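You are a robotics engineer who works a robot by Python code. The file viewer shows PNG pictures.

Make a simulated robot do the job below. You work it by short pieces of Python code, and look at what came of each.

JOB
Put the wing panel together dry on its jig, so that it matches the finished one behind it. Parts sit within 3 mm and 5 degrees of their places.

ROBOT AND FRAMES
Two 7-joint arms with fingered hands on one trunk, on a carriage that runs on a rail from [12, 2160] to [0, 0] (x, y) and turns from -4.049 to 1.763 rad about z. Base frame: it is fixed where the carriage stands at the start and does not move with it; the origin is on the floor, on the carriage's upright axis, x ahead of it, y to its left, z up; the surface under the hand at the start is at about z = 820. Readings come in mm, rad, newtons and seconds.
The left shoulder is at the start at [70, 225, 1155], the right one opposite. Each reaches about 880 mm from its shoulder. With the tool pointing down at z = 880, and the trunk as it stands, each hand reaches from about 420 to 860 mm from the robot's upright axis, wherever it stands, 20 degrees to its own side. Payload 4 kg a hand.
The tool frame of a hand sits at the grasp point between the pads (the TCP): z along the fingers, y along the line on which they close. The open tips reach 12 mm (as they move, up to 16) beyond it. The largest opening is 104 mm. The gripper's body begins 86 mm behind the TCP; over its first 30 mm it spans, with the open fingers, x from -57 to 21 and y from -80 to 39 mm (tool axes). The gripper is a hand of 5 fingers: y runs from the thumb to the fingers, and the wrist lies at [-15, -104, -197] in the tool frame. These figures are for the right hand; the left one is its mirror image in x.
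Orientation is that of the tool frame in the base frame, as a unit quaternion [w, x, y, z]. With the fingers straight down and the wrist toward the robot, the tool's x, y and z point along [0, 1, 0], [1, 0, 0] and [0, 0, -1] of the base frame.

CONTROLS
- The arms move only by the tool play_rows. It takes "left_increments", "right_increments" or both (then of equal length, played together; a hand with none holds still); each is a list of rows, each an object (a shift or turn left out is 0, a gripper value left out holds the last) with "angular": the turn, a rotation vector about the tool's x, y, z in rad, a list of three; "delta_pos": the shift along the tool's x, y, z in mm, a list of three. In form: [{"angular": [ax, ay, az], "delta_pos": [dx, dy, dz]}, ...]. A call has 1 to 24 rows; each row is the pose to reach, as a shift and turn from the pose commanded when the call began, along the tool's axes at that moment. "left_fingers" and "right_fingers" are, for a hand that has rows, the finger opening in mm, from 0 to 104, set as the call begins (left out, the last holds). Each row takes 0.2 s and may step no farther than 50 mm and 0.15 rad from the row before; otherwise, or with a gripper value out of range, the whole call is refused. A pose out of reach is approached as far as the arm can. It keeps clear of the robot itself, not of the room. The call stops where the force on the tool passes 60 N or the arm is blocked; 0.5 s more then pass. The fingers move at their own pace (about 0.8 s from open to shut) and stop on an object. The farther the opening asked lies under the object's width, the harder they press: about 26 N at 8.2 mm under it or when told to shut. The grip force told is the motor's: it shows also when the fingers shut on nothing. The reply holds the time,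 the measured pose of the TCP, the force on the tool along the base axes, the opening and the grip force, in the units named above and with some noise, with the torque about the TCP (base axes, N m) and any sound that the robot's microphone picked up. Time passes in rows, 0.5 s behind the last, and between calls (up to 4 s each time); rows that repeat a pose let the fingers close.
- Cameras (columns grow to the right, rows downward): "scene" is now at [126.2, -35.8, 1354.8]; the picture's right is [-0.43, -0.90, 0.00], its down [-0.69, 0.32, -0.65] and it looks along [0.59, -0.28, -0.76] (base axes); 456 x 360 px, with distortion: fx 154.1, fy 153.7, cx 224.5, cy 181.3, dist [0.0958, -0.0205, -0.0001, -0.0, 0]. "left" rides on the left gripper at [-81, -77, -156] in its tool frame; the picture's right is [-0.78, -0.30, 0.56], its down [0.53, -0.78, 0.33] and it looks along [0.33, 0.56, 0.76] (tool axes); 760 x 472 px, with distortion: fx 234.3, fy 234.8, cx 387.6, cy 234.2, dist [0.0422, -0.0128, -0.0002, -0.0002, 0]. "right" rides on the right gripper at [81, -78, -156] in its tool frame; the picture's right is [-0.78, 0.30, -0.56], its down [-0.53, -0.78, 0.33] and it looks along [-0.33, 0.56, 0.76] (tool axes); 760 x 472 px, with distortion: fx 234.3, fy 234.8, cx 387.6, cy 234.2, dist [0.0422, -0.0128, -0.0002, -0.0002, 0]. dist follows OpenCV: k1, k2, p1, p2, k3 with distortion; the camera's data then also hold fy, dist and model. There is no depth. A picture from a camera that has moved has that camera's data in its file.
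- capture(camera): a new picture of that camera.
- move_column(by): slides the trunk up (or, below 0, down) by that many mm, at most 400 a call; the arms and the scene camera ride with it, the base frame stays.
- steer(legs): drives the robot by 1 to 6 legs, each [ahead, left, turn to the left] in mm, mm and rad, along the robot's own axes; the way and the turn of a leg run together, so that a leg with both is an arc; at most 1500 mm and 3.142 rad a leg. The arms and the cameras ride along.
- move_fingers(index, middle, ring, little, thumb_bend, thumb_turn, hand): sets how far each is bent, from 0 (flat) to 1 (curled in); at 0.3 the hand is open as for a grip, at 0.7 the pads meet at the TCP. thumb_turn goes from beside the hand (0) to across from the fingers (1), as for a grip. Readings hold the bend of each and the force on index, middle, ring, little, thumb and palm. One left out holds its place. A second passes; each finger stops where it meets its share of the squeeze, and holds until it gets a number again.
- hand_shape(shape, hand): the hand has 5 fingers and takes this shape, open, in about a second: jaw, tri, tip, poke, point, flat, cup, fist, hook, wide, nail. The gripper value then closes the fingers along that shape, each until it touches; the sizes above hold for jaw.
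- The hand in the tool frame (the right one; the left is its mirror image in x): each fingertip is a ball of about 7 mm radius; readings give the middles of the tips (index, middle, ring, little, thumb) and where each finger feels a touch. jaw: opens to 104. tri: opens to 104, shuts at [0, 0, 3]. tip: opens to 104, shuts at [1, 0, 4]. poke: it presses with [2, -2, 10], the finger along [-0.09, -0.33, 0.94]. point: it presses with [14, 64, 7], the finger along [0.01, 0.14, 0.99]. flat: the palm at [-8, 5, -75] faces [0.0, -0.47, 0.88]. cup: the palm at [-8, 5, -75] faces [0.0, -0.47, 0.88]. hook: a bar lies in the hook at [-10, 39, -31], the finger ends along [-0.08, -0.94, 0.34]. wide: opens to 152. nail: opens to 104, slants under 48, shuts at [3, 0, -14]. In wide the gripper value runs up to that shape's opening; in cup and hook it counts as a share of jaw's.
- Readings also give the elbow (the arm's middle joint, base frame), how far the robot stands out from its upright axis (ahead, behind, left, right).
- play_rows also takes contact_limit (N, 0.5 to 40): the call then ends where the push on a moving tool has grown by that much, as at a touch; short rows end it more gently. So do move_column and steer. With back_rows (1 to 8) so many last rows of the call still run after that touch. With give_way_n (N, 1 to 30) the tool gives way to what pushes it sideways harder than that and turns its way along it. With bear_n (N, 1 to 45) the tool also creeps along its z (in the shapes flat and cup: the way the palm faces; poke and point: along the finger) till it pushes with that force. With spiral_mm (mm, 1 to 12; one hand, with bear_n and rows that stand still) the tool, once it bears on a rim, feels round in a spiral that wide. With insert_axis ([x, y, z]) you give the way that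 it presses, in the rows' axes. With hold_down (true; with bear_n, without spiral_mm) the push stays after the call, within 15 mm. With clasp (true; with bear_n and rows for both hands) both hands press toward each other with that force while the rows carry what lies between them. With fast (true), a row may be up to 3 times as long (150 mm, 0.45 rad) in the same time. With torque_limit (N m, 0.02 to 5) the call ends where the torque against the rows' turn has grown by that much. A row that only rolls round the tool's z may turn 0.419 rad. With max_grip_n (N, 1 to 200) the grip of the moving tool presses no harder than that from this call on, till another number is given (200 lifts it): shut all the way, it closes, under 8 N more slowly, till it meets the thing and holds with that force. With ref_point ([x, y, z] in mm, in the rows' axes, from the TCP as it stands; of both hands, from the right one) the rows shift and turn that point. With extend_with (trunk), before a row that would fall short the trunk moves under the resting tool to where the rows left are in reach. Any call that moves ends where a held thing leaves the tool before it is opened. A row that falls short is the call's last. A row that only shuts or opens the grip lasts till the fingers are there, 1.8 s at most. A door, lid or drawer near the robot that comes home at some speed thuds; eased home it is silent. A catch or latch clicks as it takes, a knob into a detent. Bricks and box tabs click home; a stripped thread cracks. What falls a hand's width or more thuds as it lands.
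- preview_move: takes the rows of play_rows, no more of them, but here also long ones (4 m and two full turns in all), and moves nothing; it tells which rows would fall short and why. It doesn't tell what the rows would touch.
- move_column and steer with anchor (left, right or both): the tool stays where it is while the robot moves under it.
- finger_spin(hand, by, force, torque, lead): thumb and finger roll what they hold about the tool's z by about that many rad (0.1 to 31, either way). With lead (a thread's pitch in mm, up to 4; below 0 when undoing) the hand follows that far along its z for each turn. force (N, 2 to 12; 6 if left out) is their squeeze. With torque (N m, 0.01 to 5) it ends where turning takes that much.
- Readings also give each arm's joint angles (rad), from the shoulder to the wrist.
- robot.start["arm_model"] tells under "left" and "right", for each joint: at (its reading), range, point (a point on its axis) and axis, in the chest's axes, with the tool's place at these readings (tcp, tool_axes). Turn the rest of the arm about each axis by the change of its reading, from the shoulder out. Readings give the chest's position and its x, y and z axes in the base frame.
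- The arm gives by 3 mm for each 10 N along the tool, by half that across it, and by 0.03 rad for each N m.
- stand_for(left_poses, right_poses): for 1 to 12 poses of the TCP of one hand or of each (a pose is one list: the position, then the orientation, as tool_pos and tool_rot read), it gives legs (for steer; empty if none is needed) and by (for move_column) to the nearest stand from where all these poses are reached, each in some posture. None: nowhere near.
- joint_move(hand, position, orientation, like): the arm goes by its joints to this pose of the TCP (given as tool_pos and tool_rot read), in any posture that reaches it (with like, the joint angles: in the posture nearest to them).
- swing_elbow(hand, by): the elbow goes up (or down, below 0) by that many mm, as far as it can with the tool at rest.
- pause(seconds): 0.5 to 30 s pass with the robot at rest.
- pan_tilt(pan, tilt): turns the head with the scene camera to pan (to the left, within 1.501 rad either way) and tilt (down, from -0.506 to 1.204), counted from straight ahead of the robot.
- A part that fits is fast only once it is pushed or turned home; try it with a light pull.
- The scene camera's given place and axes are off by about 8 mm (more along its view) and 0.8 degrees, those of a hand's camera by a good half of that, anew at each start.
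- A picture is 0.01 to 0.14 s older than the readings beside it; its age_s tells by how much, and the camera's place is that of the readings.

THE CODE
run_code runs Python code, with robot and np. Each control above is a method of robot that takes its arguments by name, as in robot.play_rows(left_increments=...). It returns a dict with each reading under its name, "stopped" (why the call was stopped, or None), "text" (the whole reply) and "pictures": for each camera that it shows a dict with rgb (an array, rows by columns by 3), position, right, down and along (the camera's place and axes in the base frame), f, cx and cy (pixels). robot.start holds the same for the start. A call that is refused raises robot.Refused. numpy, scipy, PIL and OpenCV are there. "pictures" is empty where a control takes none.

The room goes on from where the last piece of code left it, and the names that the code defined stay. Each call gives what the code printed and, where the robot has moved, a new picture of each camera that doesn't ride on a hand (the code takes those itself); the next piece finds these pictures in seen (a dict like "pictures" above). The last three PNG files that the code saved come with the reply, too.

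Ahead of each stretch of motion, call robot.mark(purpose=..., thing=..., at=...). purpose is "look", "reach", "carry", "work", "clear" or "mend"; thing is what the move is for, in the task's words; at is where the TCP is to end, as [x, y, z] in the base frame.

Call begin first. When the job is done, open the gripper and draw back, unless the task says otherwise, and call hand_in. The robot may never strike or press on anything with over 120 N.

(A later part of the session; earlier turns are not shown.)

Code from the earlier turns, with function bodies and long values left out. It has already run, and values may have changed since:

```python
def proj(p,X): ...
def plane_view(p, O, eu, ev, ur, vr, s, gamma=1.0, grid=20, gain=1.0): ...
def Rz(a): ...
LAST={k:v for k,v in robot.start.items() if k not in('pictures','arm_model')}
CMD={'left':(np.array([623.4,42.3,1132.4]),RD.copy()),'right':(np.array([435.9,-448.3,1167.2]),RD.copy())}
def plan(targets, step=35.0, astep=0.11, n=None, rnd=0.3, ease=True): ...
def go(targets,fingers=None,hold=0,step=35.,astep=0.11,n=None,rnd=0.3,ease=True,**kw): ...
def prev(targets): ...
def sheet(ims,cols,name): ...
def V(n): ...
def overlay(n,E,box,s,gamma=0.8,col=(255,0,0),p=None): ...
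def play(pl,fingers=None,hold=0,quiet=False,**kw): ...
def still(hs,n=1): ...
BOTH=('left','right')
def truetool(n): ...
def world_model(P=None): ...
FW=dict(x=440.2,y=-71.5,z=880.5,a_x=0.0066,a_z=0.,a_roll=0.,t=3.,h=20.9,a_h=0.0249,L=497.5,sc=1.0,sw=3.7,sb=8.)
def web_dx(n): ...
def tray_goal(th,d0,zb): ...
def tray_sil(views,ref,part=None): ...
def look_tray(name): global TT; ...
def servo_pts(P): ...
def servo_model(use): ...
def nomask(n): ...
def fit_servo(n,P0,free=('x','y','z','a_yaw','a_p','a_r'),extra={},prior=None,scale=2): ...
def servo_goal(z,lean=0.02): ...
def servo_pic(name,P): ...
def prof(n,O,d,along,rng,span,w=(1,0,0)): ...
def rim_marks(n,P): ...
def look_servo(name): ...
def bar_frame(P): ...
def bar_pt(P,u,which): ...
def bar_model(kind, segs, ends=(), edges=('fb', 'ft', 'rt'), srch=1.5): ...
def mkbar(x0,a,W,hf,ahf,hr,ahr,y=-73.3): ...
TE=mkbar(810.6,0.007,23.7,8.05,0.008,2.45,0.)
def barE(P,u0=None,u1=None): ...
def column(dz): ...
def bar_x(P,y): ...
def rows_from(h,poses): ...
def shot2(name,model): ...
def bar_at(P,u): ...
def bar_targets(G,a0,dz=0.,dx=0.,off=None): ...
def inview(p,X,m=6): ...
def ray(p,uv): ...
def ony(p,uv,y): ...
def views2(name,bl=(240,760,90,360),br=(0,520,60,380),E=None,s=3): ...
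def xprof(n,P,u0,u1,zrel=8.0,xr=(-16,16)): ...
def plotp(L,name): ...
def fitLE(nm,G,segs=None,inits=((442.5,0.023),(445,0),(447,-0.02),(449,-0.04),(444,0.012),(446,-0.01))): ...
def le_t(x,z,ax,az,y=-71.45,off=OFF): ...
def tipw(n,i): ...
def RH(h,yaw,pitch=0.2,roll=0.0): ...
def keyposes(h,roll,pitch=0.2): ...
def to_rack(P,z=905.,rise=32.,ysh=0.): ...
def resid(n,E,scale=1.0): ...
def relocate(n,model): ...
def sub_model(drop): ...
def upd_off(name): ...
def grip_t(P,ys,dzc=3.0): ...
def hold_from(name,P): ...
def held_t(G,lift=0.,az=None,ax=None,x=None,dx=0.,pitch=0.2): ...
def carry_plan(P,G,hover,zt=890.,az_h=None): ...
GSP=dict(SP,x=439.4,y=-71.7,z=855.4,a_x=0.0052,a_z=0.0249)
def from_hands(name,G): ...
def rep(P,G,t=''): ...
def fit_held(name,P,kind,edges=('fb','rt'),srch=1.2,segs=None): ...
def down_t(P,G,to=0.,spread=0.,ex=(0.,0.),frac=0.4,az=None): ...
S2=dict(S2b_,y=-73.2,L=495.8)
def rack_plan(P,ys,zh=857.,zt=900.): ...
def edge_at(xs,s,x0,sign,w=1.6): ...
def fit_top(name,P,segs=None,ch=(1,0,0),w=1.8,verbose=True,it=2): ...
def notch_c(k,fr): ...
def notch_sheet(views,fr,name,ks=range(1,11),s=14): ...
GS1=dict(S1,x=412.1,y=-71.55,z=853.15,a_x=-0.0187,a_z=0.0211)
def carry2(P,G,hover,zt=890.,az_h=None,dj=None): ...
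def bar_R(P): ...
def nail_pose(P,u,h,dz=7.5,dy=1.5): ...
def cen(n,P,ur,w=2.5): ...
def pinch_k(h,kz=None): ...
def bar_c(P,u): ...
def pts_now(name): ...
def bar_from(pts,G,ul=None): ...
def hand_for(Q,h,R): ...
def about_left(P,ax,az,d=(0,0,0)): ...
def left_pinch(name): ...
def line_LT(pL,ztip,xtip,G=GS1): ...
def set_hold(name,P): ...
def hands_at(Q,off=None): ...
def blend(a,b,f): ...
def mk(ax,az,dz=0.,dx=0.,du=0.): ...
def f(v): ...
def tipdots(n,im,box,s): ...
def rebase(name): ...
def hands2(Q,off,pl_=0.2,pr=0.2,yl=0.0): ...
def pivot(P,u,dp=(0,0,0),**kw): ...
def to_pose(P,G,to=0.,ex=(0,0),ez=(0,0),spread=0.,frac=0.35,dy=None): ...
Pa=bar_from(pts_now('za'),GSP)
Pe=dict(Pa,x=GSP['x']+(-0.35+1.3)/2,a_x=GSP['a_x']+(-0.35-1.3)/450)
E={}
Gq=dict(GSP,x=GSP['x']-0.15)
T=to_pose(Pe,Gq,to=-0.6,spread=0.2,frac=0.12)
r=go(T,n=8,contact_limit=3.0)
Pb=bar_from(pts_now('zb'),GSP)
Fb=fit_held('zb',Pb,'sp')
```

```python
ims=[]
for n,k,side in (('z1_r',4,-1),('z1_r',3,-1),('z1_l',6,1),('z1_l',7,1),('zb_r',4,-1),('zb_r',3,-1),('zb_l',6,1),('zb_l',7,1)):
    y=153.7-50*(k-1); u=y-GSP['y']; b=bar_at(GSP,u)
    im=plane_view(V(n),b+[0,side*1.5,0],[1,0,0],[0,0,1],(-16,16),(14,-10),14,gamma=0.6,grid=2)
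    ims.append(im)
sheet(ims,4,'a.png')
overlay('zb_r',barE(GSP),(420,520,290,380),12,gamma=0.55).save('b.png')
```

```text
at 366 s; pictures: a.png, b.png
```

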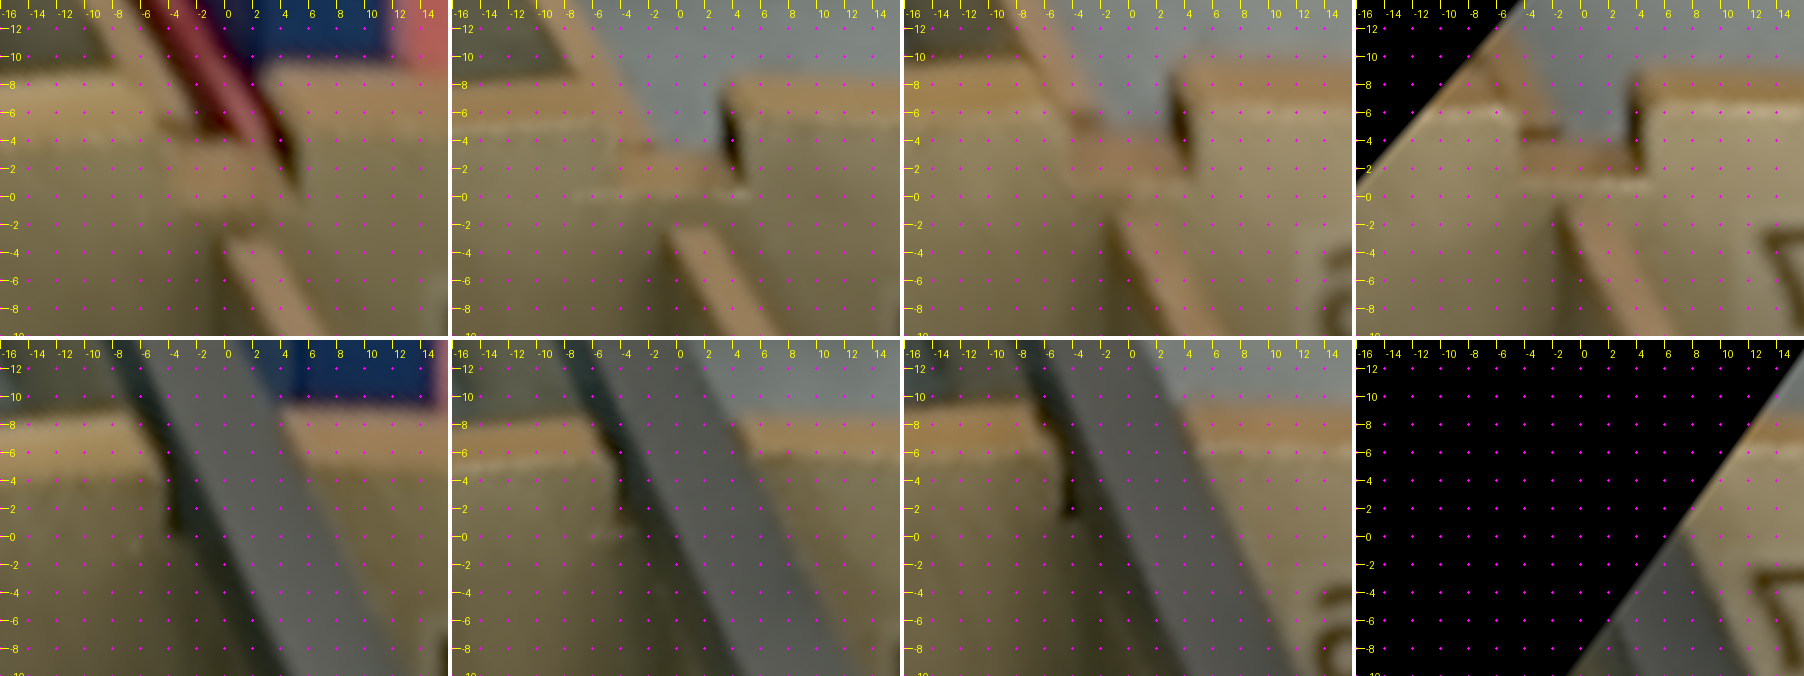

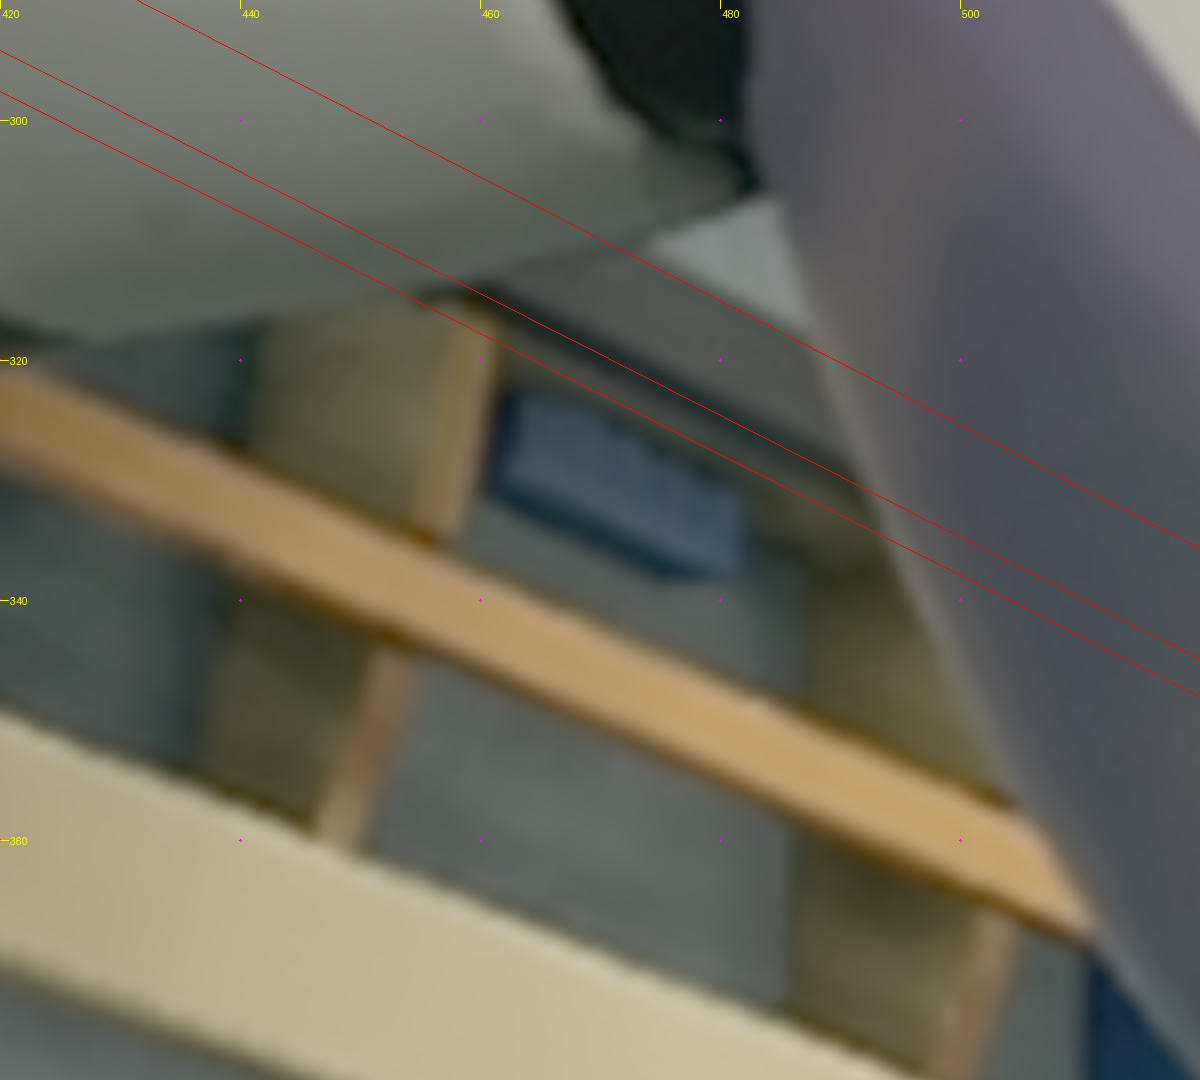

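```python
Rl=Rz(-0.004)@CMD['left'][1]; Rr=CMD['right'][1]
T={'left':[(CMD['left'][0]+[-0.9,0,-0.3],Rl),(CMD['left'][0]+[-0.9,0,-2.2],Rl)],'right':[(CMD['right'][0]+[0.7,-0.2,0],Rr),(CMD['right'][0]+[0.7,-0.2,-1.2],Rr)]}
robot.mark(purpose='work',thing='spar',at=[439.,-172.7,858.5])
r=go(T,n=5,hold=2,contact_limit=3.0,ease=False)
for h in BOTH: print(h,r[h+'_fingertips'][0],r[h+'_fingertips'][4],r.get(h+'_touch'))
shot2('zc',world_model)
upd_off('zc')
Pc=bar_from(pts_now('zc'),GSP); rep(Pc,GSP,'hands')
Fc=fit_held('zc',Pc,'sp'); rep(Fc,GSP,'fit')
ims=[]
for nm in ('zb','zc'):
  for n,k,side in ((nm+'_r',3,-1),(nm+'_r',4,-1),(nm+'_l',5,1),(nm+'_l',6,1)):
    y=153.7-50*(k-1); u=y-GSP['y']; b=bar_at(GSP,u)
    ims.append(plane_view(V(n),b+[0,side*1.5,0],[1,0,0],[0,0,1],(-16,16),(14,-10),14,gamma=0.6,grid=2))
sheet(ims,4,'a.png')
sheet([overlay(n+'_r',barE(GSP),(440,510,295,350),12,gamma=0.55) for n in ('zb','zc')],2,'b.png')
```

```text
t 368.1 stopped: stopped in row 6 (left hand): the force on the tool changed by as much as was asked; the commanded pose now lies on the row's line, as far along as the tool got
  left [440.1, 127.5, 865.7] cmd [440.2 130.2 865.7] rot [-0.002  0.006  0.002] F [0.0, 0.9, 1.5] T [-0.01, -0.01, 0.01] gap 3.2 grip 7.3 ff [7.7, 0.0, 0.0, 0.0, 7.4, 0.0]
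  right [439.2, -174.1, 858.3] cmd [ 439.7 -172.7  859. ] rot [-0.005  0.006 -0.   ] F [0.0, -1.1, -0.7] T [0.01, 0.01, -0.01] gap 1.7 grip 7.5 ff [7.6, 0.0, 0.0, 0.0, 7.6, 0.1]
  * left_touch [[-0.4, 3.9, 3.9], None, None, None, [0.4, -4.1, 2.3]]
  * right_touch [[0.5, 3.5, 4.1], None, None, None, [0.0, -4.5, 3.8]]
left [-0.8, 8.2, 4.1] [0.0, -9.7, 3.1] [[-0.4, 3.9, 3.9], None, None, None, [0.4, -4.1, 2.3]]
right [1.0, 7.9, 3.6] [-0.9, -10.3, 3.1] [[0.5, 3.5, 4.1], None, None, None, [0.0, -4.5, 3.8]]
zc left cam in tool [ -80.8  -77.1 -157. ] cam-cmd [ -83.5  -76.  -157.1] [0.6734 0.6645 2.5142]
zc right cam in tool [  82.7  -78.5 -155.7] cam-cmd [  82.   -78.  -155.3] [ 0.6786 -0.6606 -2.5061]
zc_l dv [-0.2  0.7 -0.5] [-0.8  1.2  0.5] tool [440.38 128.6  867.21] -cmd [ 0.15 -1.62  1.51] [0.0002 0.0033 0.0057] edges 26 med 0.18
zc_r dv [ 0.1 -0.5  0.7] [-0.  -1.9  0.1] tool [ 439.65 -173.25  858.21] -cmd [-0.02 -0.57 -0.79] [-0.0083  0.0045 -0.0001] edges 24 med 0.23
hands dx root/tip -0.13 1.19 dz root/tip 1.3 1.7 dy -0.1
fit dx root/tip -0.06 0.64 dz root/tip 1.3 1.7 dy -0.1
at 368 s; pictures: scene, a.png, b.png
```

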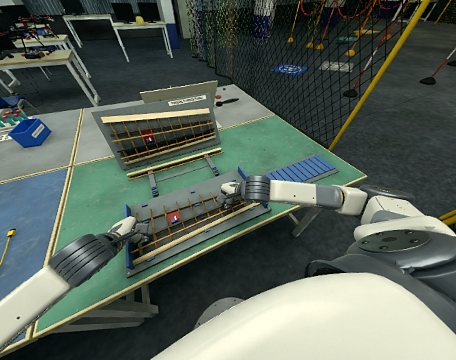

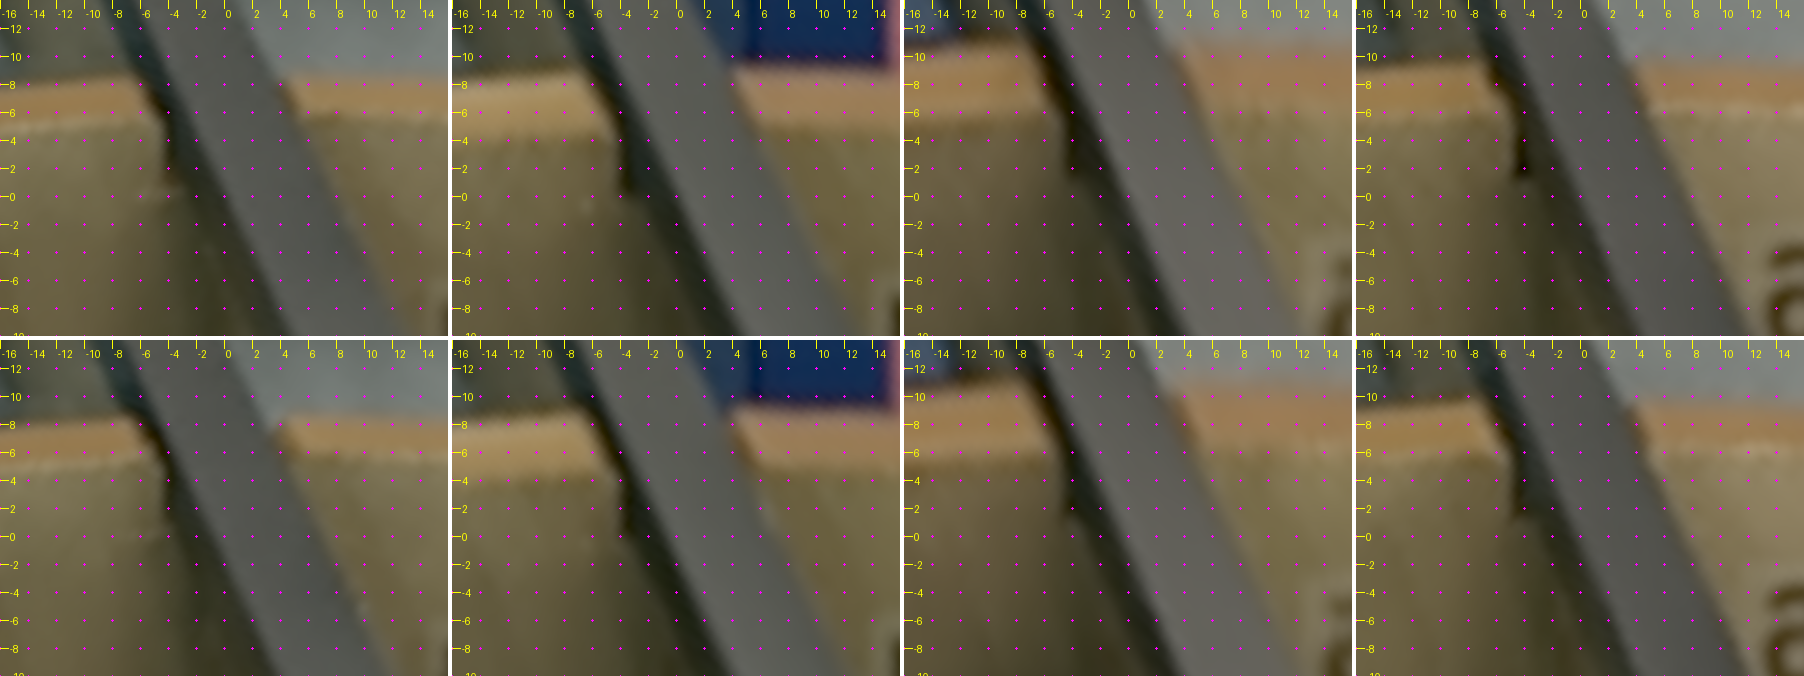

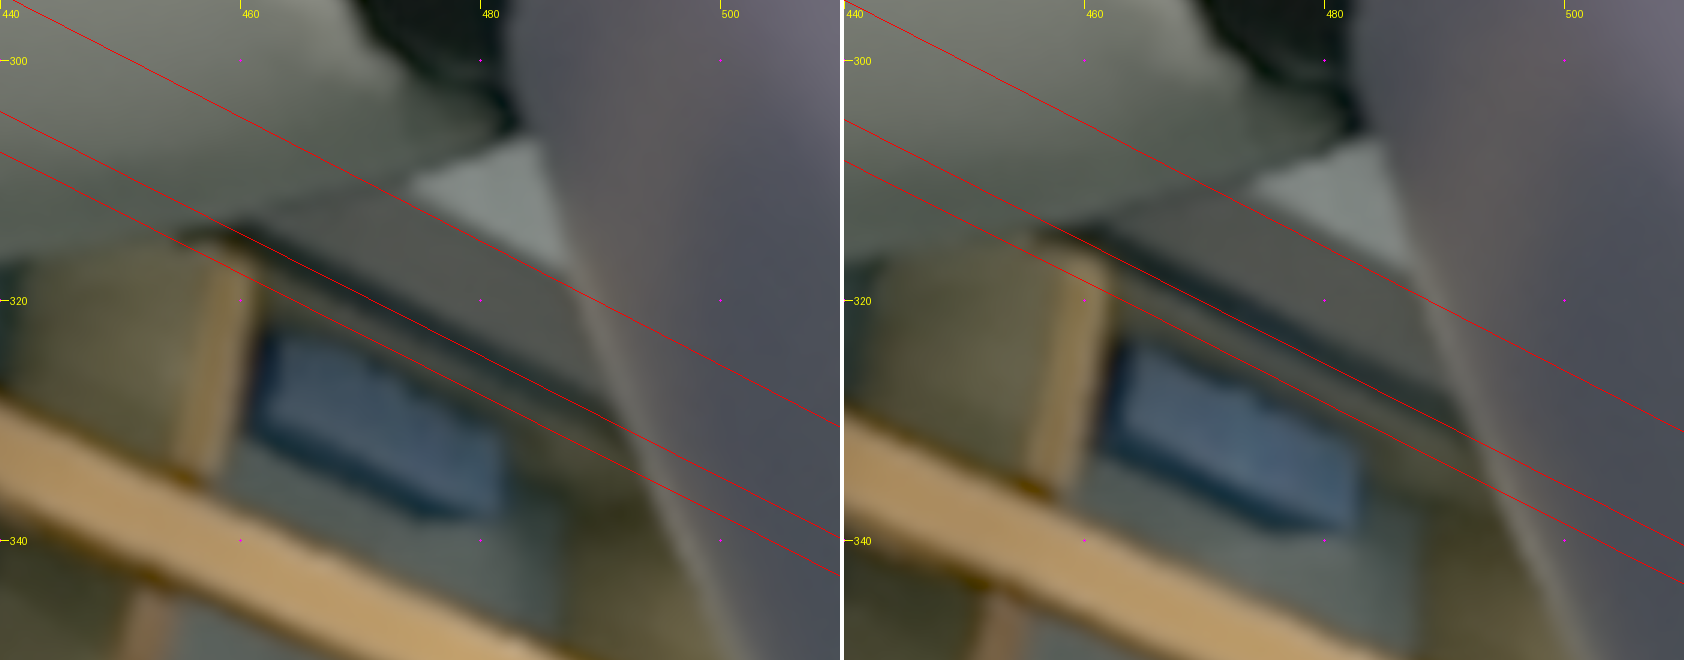

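```python
robot.mark(purpose='clear',thing='spar',at=[439.5,-172.7,885.])
r=play(still(BOTH,3),fingers={'left':17,'right':15})
for h in BOTH: print(h,r[h+'_fingertips'][0],r[h+'_fingertips'][4],r.get(h+'_touch'))
shot2('zd',world_model)
Fd=fit_held('zd',dict(GSP,z=GSP['z']+0.8),'sp'); rep(Fd,GSP,'fit')
E=barE(dict(GSP,z=GSP['z']+0.8))
bl=(360,430,240,310); br=(345,415,240,310)
sheet([tipdots('zd_l',overlay('zd_l',E,bl,11,gamma=0.6),bl,11),tipdots('zd_r',overlay('zd_r',E,br,11,gamma=0.6),br,11)],2,'a.png')
sheet([overlay(n+'_r',E,(440,510,295,350),12,gamma=0.55) for n in ('zc','zd')],2,'b.png')
```

```text
t 369.9 stopped: None
  left [440.1, 127.3, 865.2] cmd [440.2 130.2 865.7] rot [-0.002  0.006  0.002] F [0.3, -0.4, 0.4] T [-0.03, -0.02, -0.02] gap 15.9 grip 0.1 ff [0.0, 0.0, 0.0, 0.1, 0.1, 0.0]
  right [439.4, -174.0, 858.5] cmd [ 439.7 -172.7  859. ] rot [-0.005  0.006 -0.   ] F [0.3, -0.1, 0.5] T [-0.02, 0.01, -0.03] gap 15.6 grip 0.1 ff [0.0, 0.1, 0.0, 0.0, 0.3, 0.0]
  * left_mean force [-0.04, 0.19, 0.35]
  * right_mean force [0.11, 0.11, -0.31]
left [-0.3, 15.4, 3.7] [0.3, -16.1, 2.5] None
right [1.0, 14.4, 4.4] [1.0, -15.6, 3.0] None
zd left cam in tool [ -80.7  -77.  -157. ] cam-cmd [ -83.5  -75.9 -156.6] [0.6733 0.6642 2.5141]
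zd right cam in tool [  82.7  -78.5 -155.7] cam-cmd [  82.1  -77.8 -155.5] [ 0.6785 -0.6608 -2.5057]
zd_l dv [-0.1  0.8 -0.5] [-1.2  0.9  0.7] tool [440.41 128.37 866.63] -cmd [ 0.18 -1.86  0.93] [-0.0002  0.0032  0.0054] edges 26 med 0.19
zd_r dv [ 0.2 -0.4  0.6] [-0.6 -2.   0. ] tool [ 439.85 -173.18  858.56] -cmd [ 0.18 -0.51 -0.44] [-0.0082  0.0037  0.0003] edges 24 med 0.21
fit dx root/tip 0.11 -0.33 dz root/tip 0.8 0.8 dy 0.0
at 370 s; pictures: scene, a.png, b.png
```

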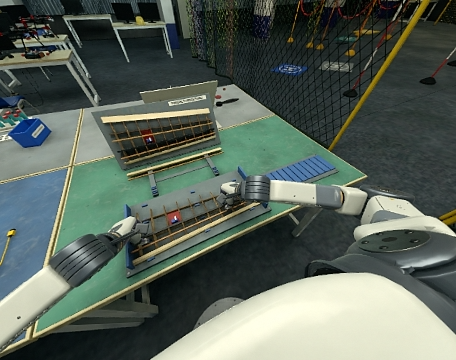

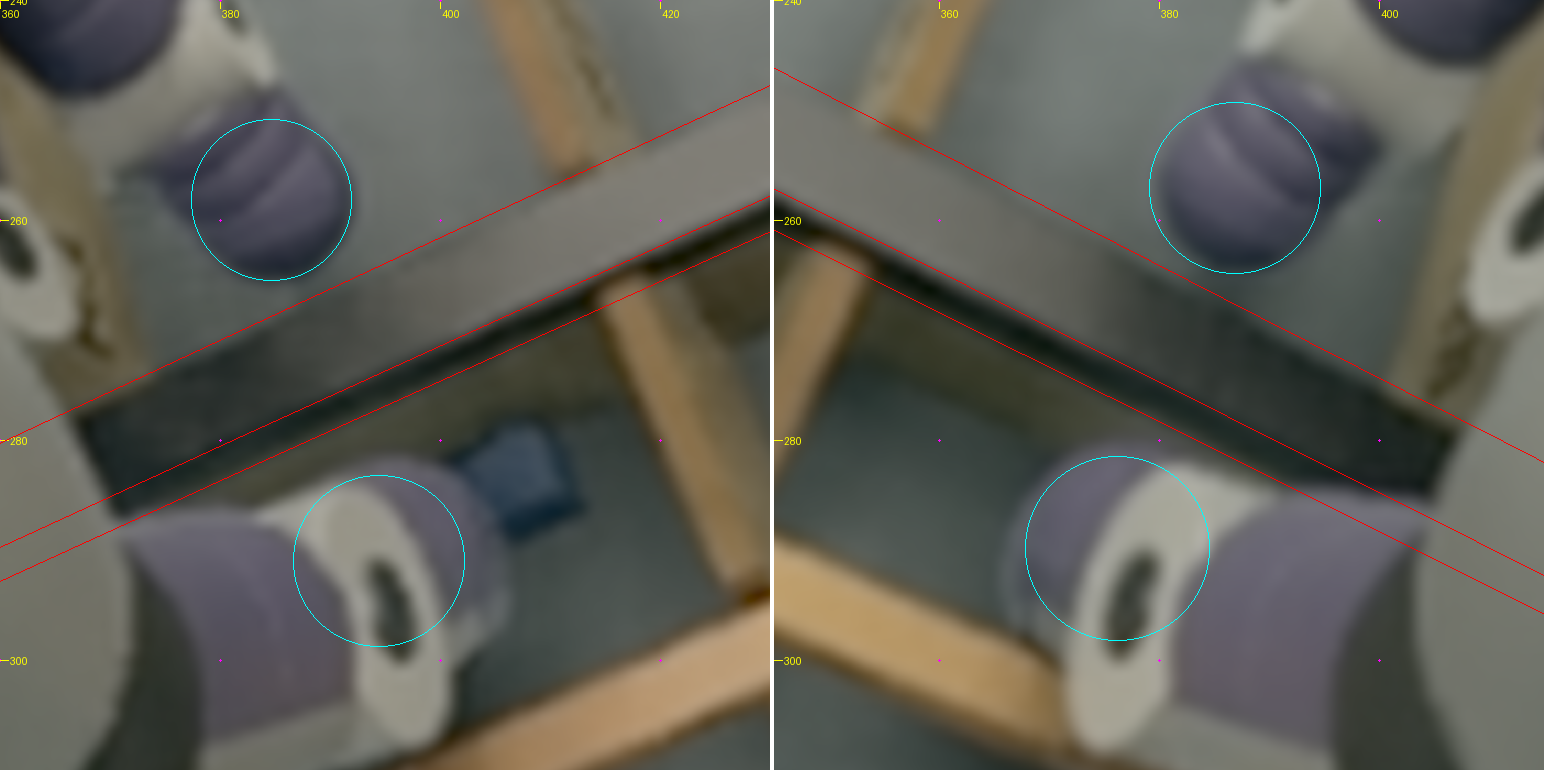

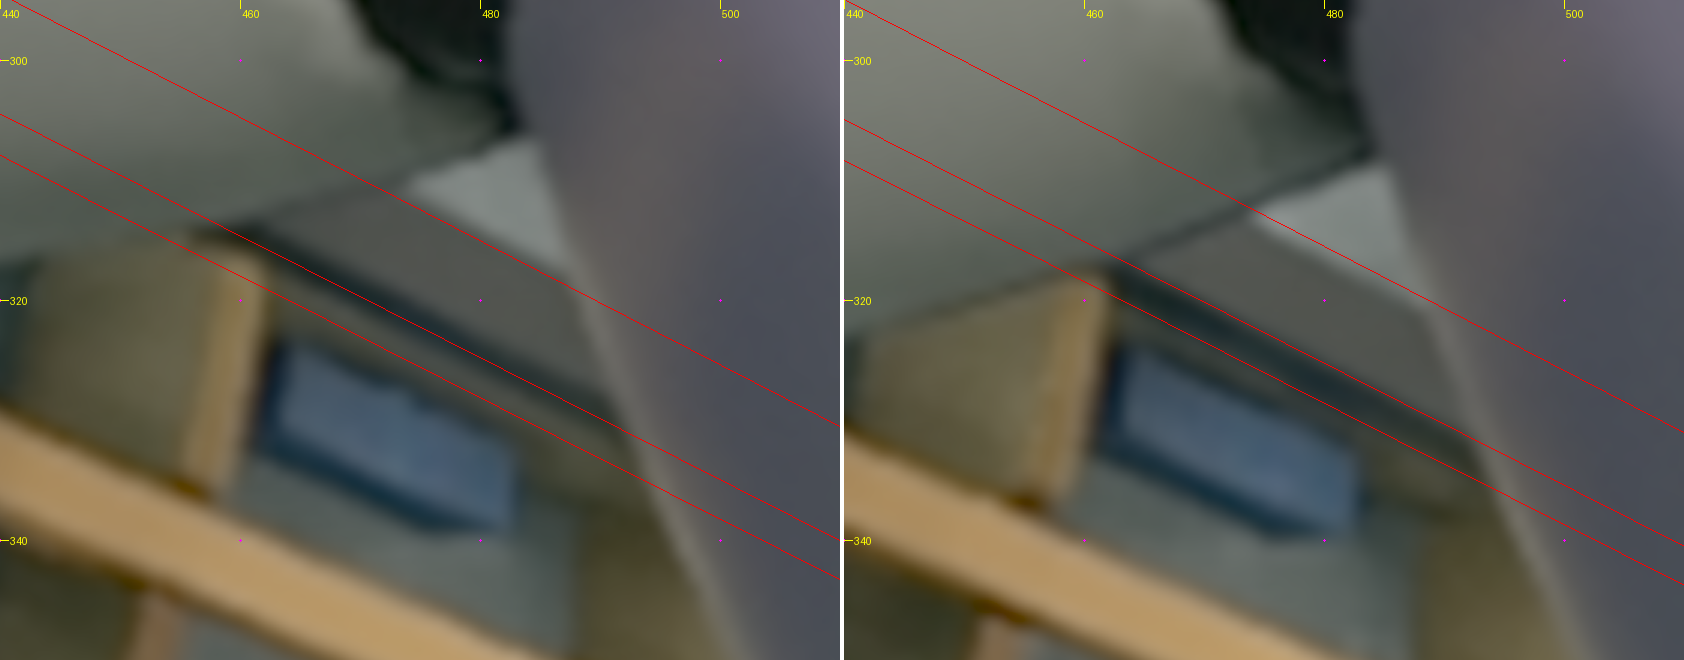

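```python
def toolplane(n,x0,yr=(-45,50),zr=(-50,16),s=10):
    t,R=truetool(n); return plane_view(V(n),t+R[:,0]*x0,R[:,1],R[:,2],yr,zr,s,gamma=0.6,grid=5)
sheet([toolplane('zd_r',1.0),toolplane('zd_r',8.0),toolplane('zd_l',-1.0),toolplane('zd_l',-8.0)],2,'a.png')
ys={'left':126.9,'right':-173.3}
for dz in (0,):
    T=rack_plan(S2,ys,zh=839.,zt=897.)
    r=prev(T)
```

```text
every row is in reach
left fingertips at the last pose, as now bent (base frame): [[790.0, 126.0, 836.0], [771.0, 144.0, 885.0], [768.0, 163.0, 890.0], [767.0, 175.0, 894.0], [757.0, 126.0, 837.0]]
right fingertips at the last pose, as now bent (base frame): [[788.0, -172.0, 833.0], [769.0, -192.0, 881.0], [766.0, -209.0, 887.0], [765.0, -222.0, 892.0], [758.0, -173.0, 834.0]]
at 370 s; pictures: scene, a.png
```

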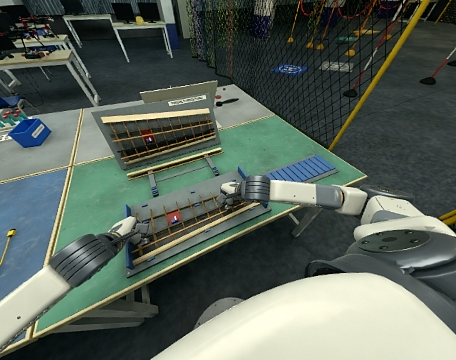

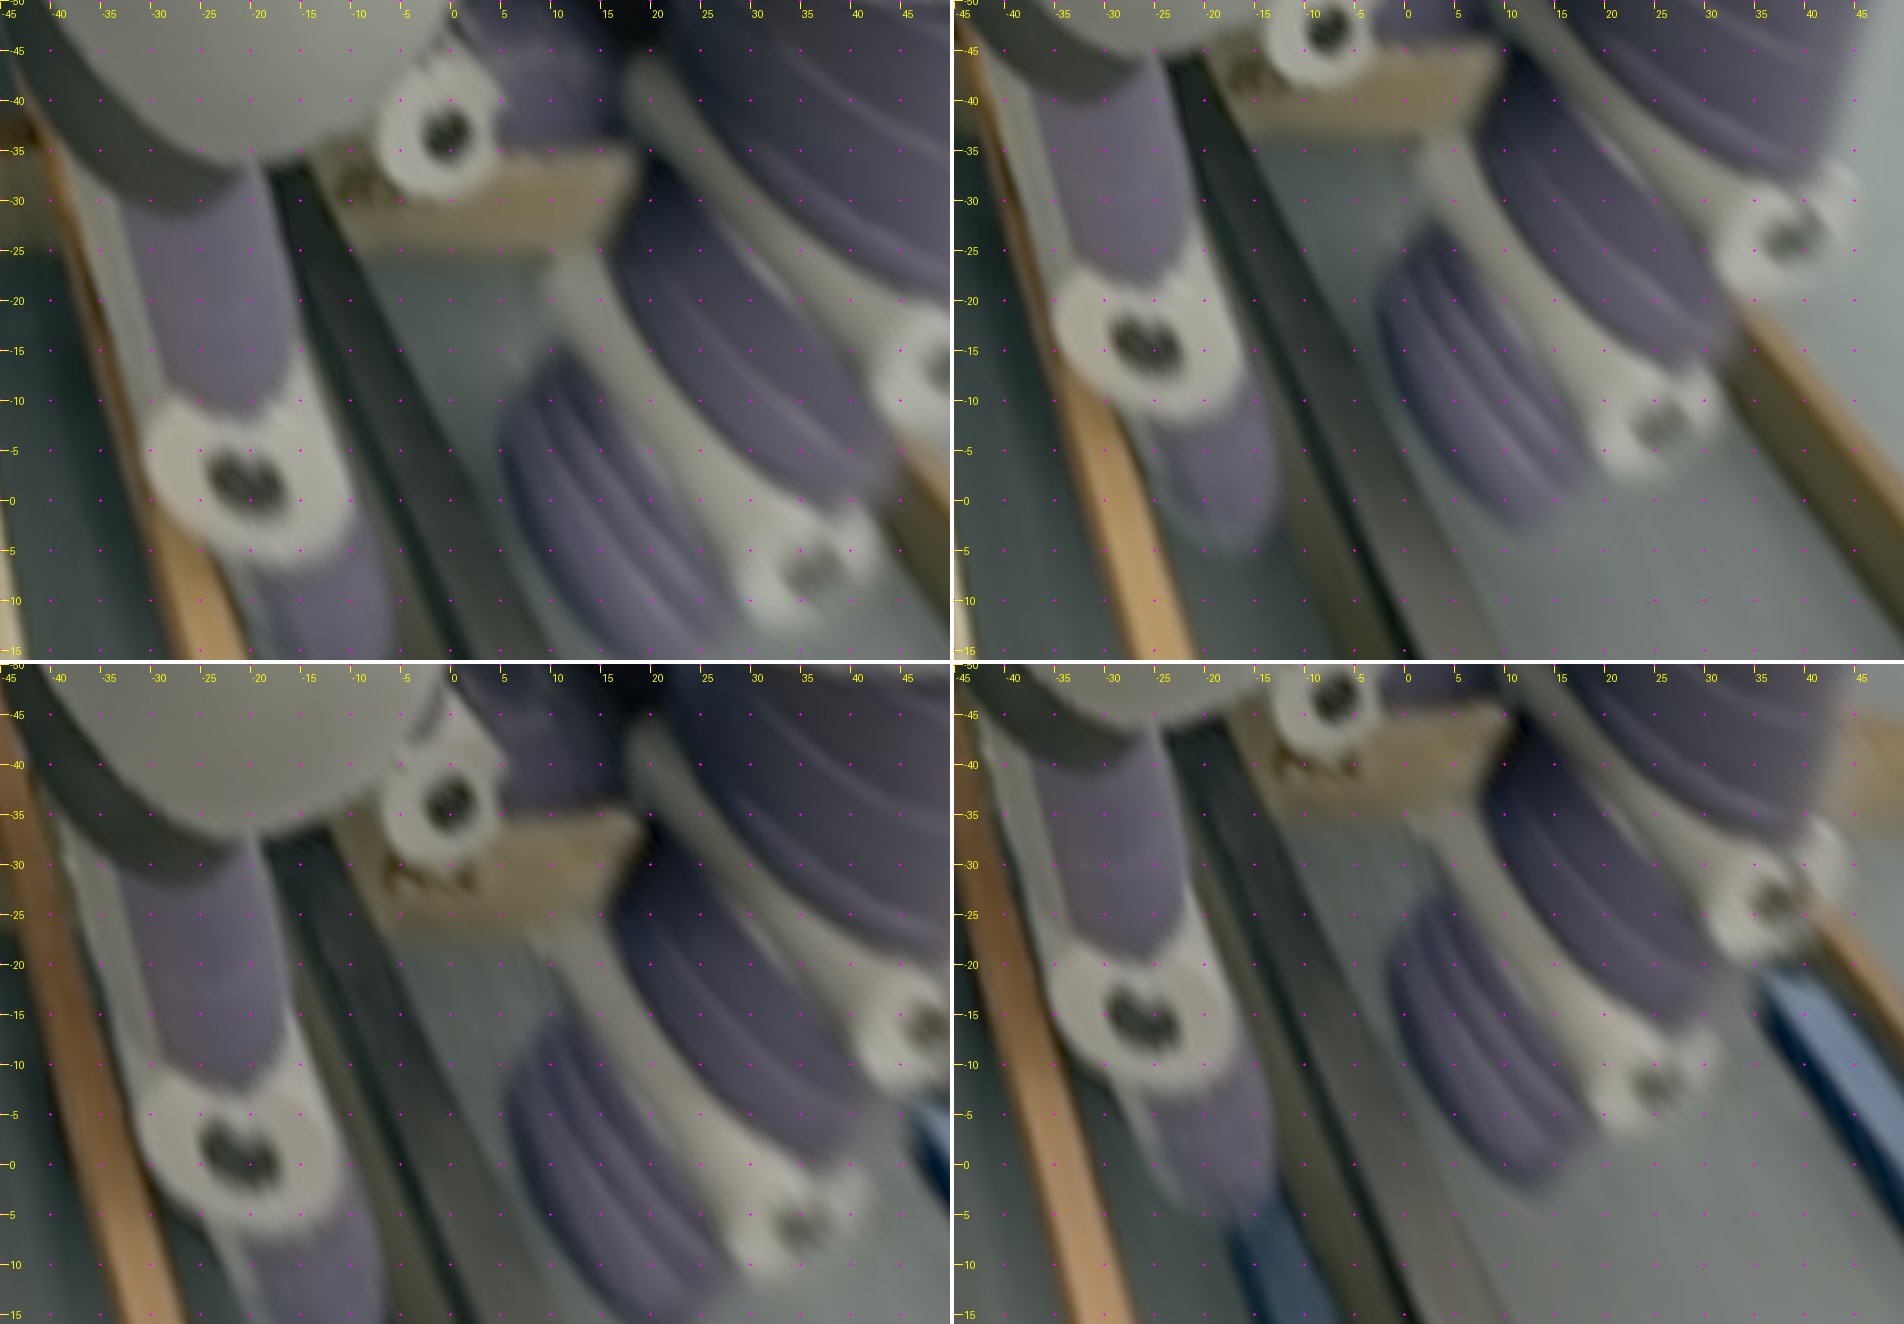

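```python
rebase('zd')
T={'left':[(CMD['left'][0]+[0,0,22],CMD['left'][1])],'right':[(CMD['right'][0]+[0.3,0,26],CMD['right'][1])]}
r=go(T,n=5)
shot2('ze',world_model)
GSPF=dict(GSP,z=GSP['z']+0.8)
Fe=fit_held('ze',GSPF,'sp'); rep(Fe,GSPF,'fit')
E={**{'sp'+k:v for k,v in barE(GSPF).items()},**{'s1'+k:v for k,v in barE(GS1).items()}}
views2('ze',E=E)
```

```text
t 371.4 stopped: None
  left [441.1, 130.5, 887.2] cmd [440.4 128.4 888.6] rot [-0.002  0.003 -0.003] F [0.1, -0.1, -0.2] T [0.03, 0.0, 0.0] gap 15.9 grip 0.0 ff [0.0, 0.1, 0.0, 0.0, 0.0, 0.0]
  right [439.3, -174.9, 885.6] cmd [ 440.1 -173.2  884.6] rot [0.    0.002 0.001] F [-0.2, -0.8, 0.5] T [0.04, -0.02, -0.01] gap 15.6 grip 0.1 ff [0.0, 0.0, 0.0, 0.0, 0.0, 0.0]
ze left cam in tool [ -82.5  -77.7 -156.8] cam-cmd [ -79.7  -76.6 -156.2] [0.6722 0.6695 2.5059]
ze right cam in tool [  82.3  -78.1 -156.2] cam-cmd [  80.7  -78.7 -157.8] [ 0.6728 -0.6708 -2.5095]
ze_l dv [ 0.2  0.7 -0.7] [-0.   0.7  1.5] tool [440.78 129.48 888.9 ] -cmd [0.37 1.12 0.26] [ 0.0007 -0.0006 -0.0004] edges 28 med 0.15
ze_r dv [-0.6  0.2  0.7] [0.  0.  1.5] tool [ 439.43 -173.92  885.29] -cmd [-0.72 -0.73  0.72] [-0.0006 -0.0001 -0.0005] edges 27 med 0.21
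fit dx root/tip 0.16 -0.16 dz root/tip 0.0 0.0 dy 0.0
at 371 s; pictures: scene, a.png, b.png
```

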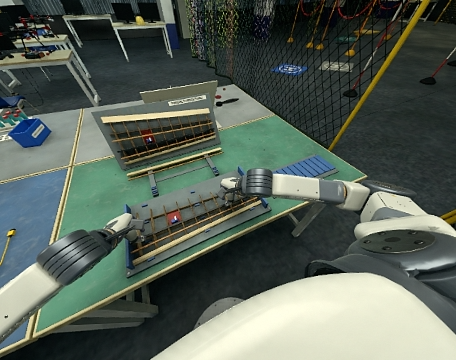

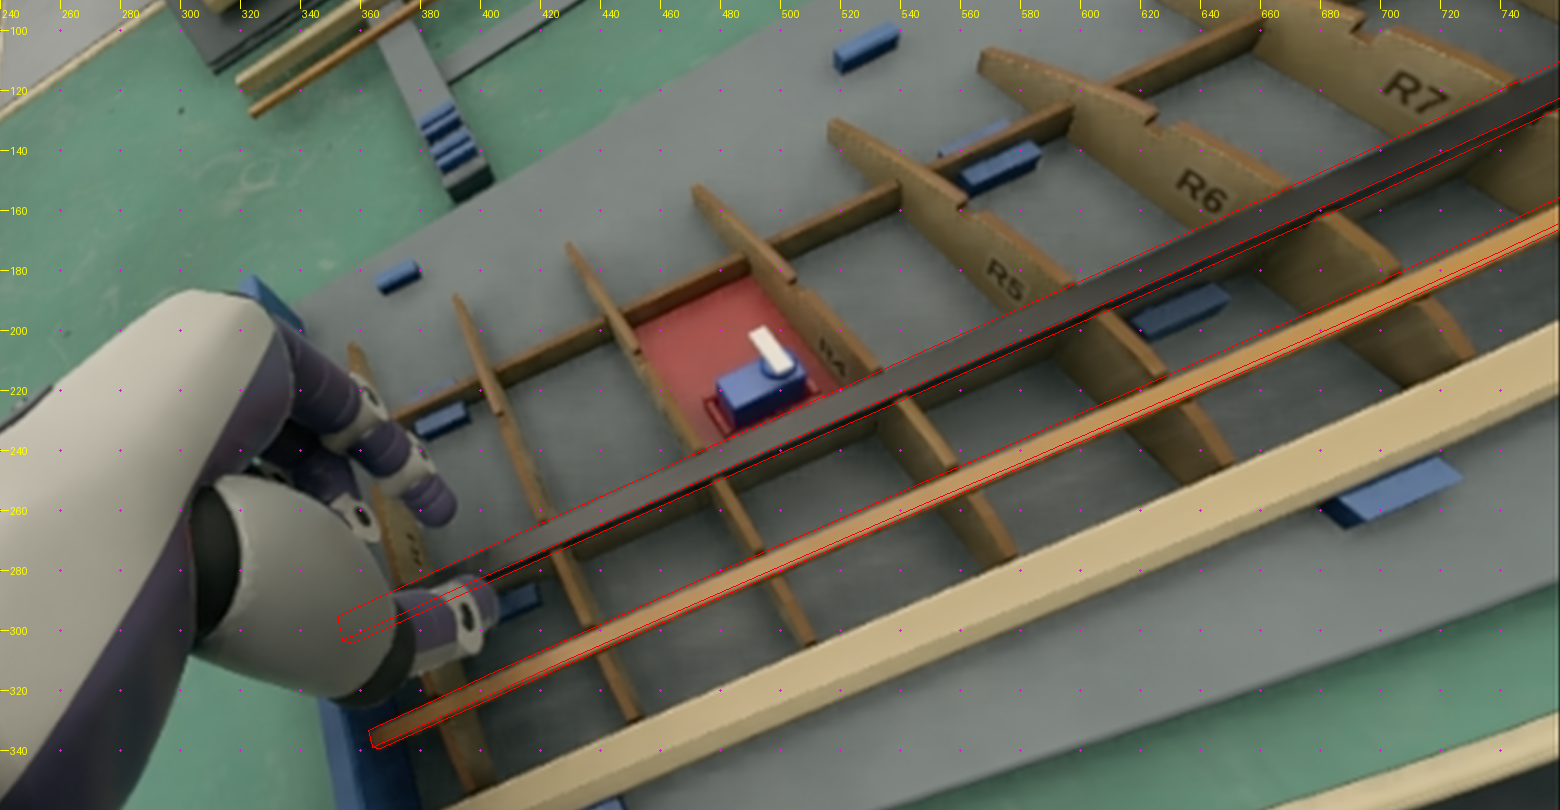

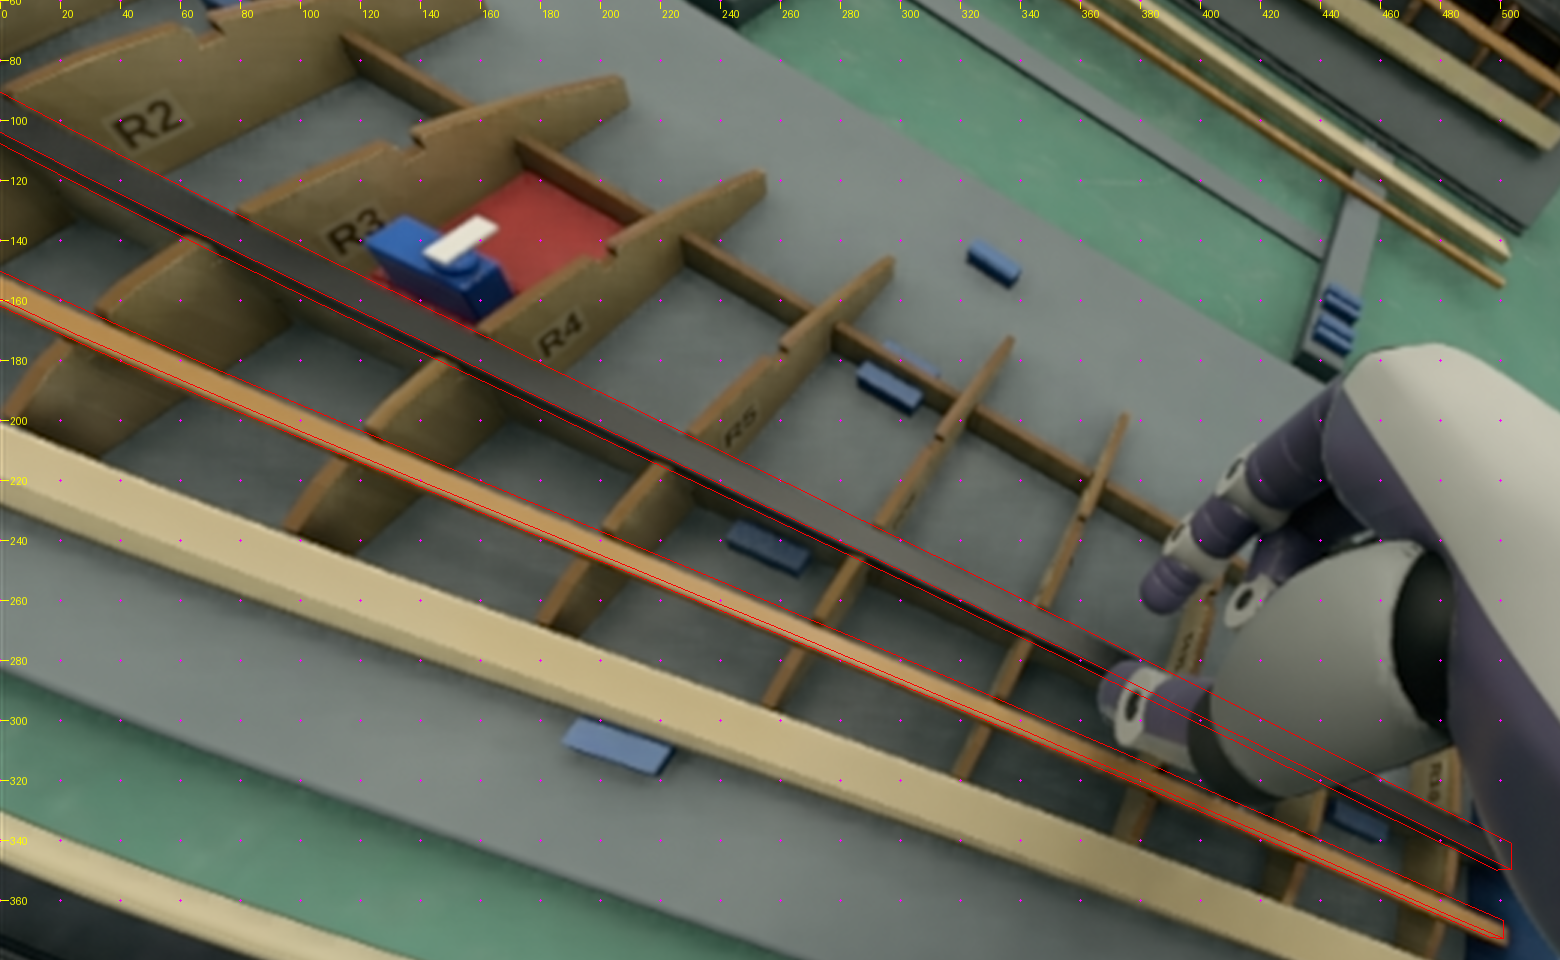

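```python
E={**{'s'+k:v for k,v in barE(S2).items()},**{'t'+k:v for k,v in barE(TE).items()}}
ims=[]
for n,sg in (('z2_l',1),('z6_l',1),('ze_l',1),('ze_r',-1),('zd_r',-1),('z1_r',-1)):
    e=bar_pt(S2,sg*S2['L']/2,'ft'); px=np.ravel(proj(V(n),e)); c,rw=int(px[0]),int(px[1])
    ims.append(overlay(n,E,(c-18,c+18,rw-26,rw+8),16))
sheet(ims,3,'a.png')
GS2=dict(S2,x=480.3,y=-71.9,z=853.5,a_x=0.0413,a_z=0.021)
rebase('ze')
ROLL=-0.08
def tip_pose(P,u,h,k,pitch=0.2,roll=ROLL):
    R=RH(h,-P['a_x'],pitch,roll); return bar_c(P,u)-R@np.array(k,float),R
US={'left':200.0,'right':-100.0}
KS={'left':np.array([-0.5,1.5,1.3]),'right':np.array([0.5,1.5,1.0])}
T={}
for h in BOTH:
    p,R=tip_pose(S2,US[h],h,KS[h]); p0,R0=CMD[h]; print(h,p.round(1))
    T[h]=[(np.array([p0[0]+40,p0[1],896.]),R0),(np.array([p[0]-60,p[1],890.]),R),(p+[-2,0,27],R),(p+[0,0,15],R)]
pl=plan(T); print(len(pl['left'])); r=prev(pl)
r=prev({h:[tip_pose(S2,US[h],h,KS[h]),tip_pose(dict(GS2,z=890),US[h],h,KS[h]),tip_pose(GS2,US[h],h,KS[h])] for h in BOTH})
```

```text
left [773.9 127.6 838.9]
right [ 771.9 -173.9  838.6]
14
every row is in reach
left fingertips at the last pose, as now bent (base frame): [[790.0, 126.0, 850.0], [767.0, 144.0, 897.0], [763.0, 163.0, 902.0], [762.0, 175.0, 906.0], [757.0, 126.0, 849.0]]
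right fingertips at the last pose, as now bent (base frame): [[787.0, -172.0, 850.0], [764.0, -192.0, 896.0], [761.0, -209.0, 901.0], [760.0, -221.0, 905.0], [757.0, -173.0, 848.0]]
every row is in reach
left fingertips at the last pose, as now bent (base frame): [[503.0, 126.0, 858.0], [480.0, 145.0, 904.0], [478.0, 164.0, 910.0], [477.0, 176.0, 913.0], [470.0, 128.0, 856.0]]
right fingertips at the last pose, as now bent (base frame): [[490.0, -171.0, 852.0], [467.0, -190.0, 898.0], [462.0, -207.0, 902.0], [461.0, -219.0, 907.0], [460.0, -171.0, 850.0]]
at 371 s; pictures: scene, a.png
```

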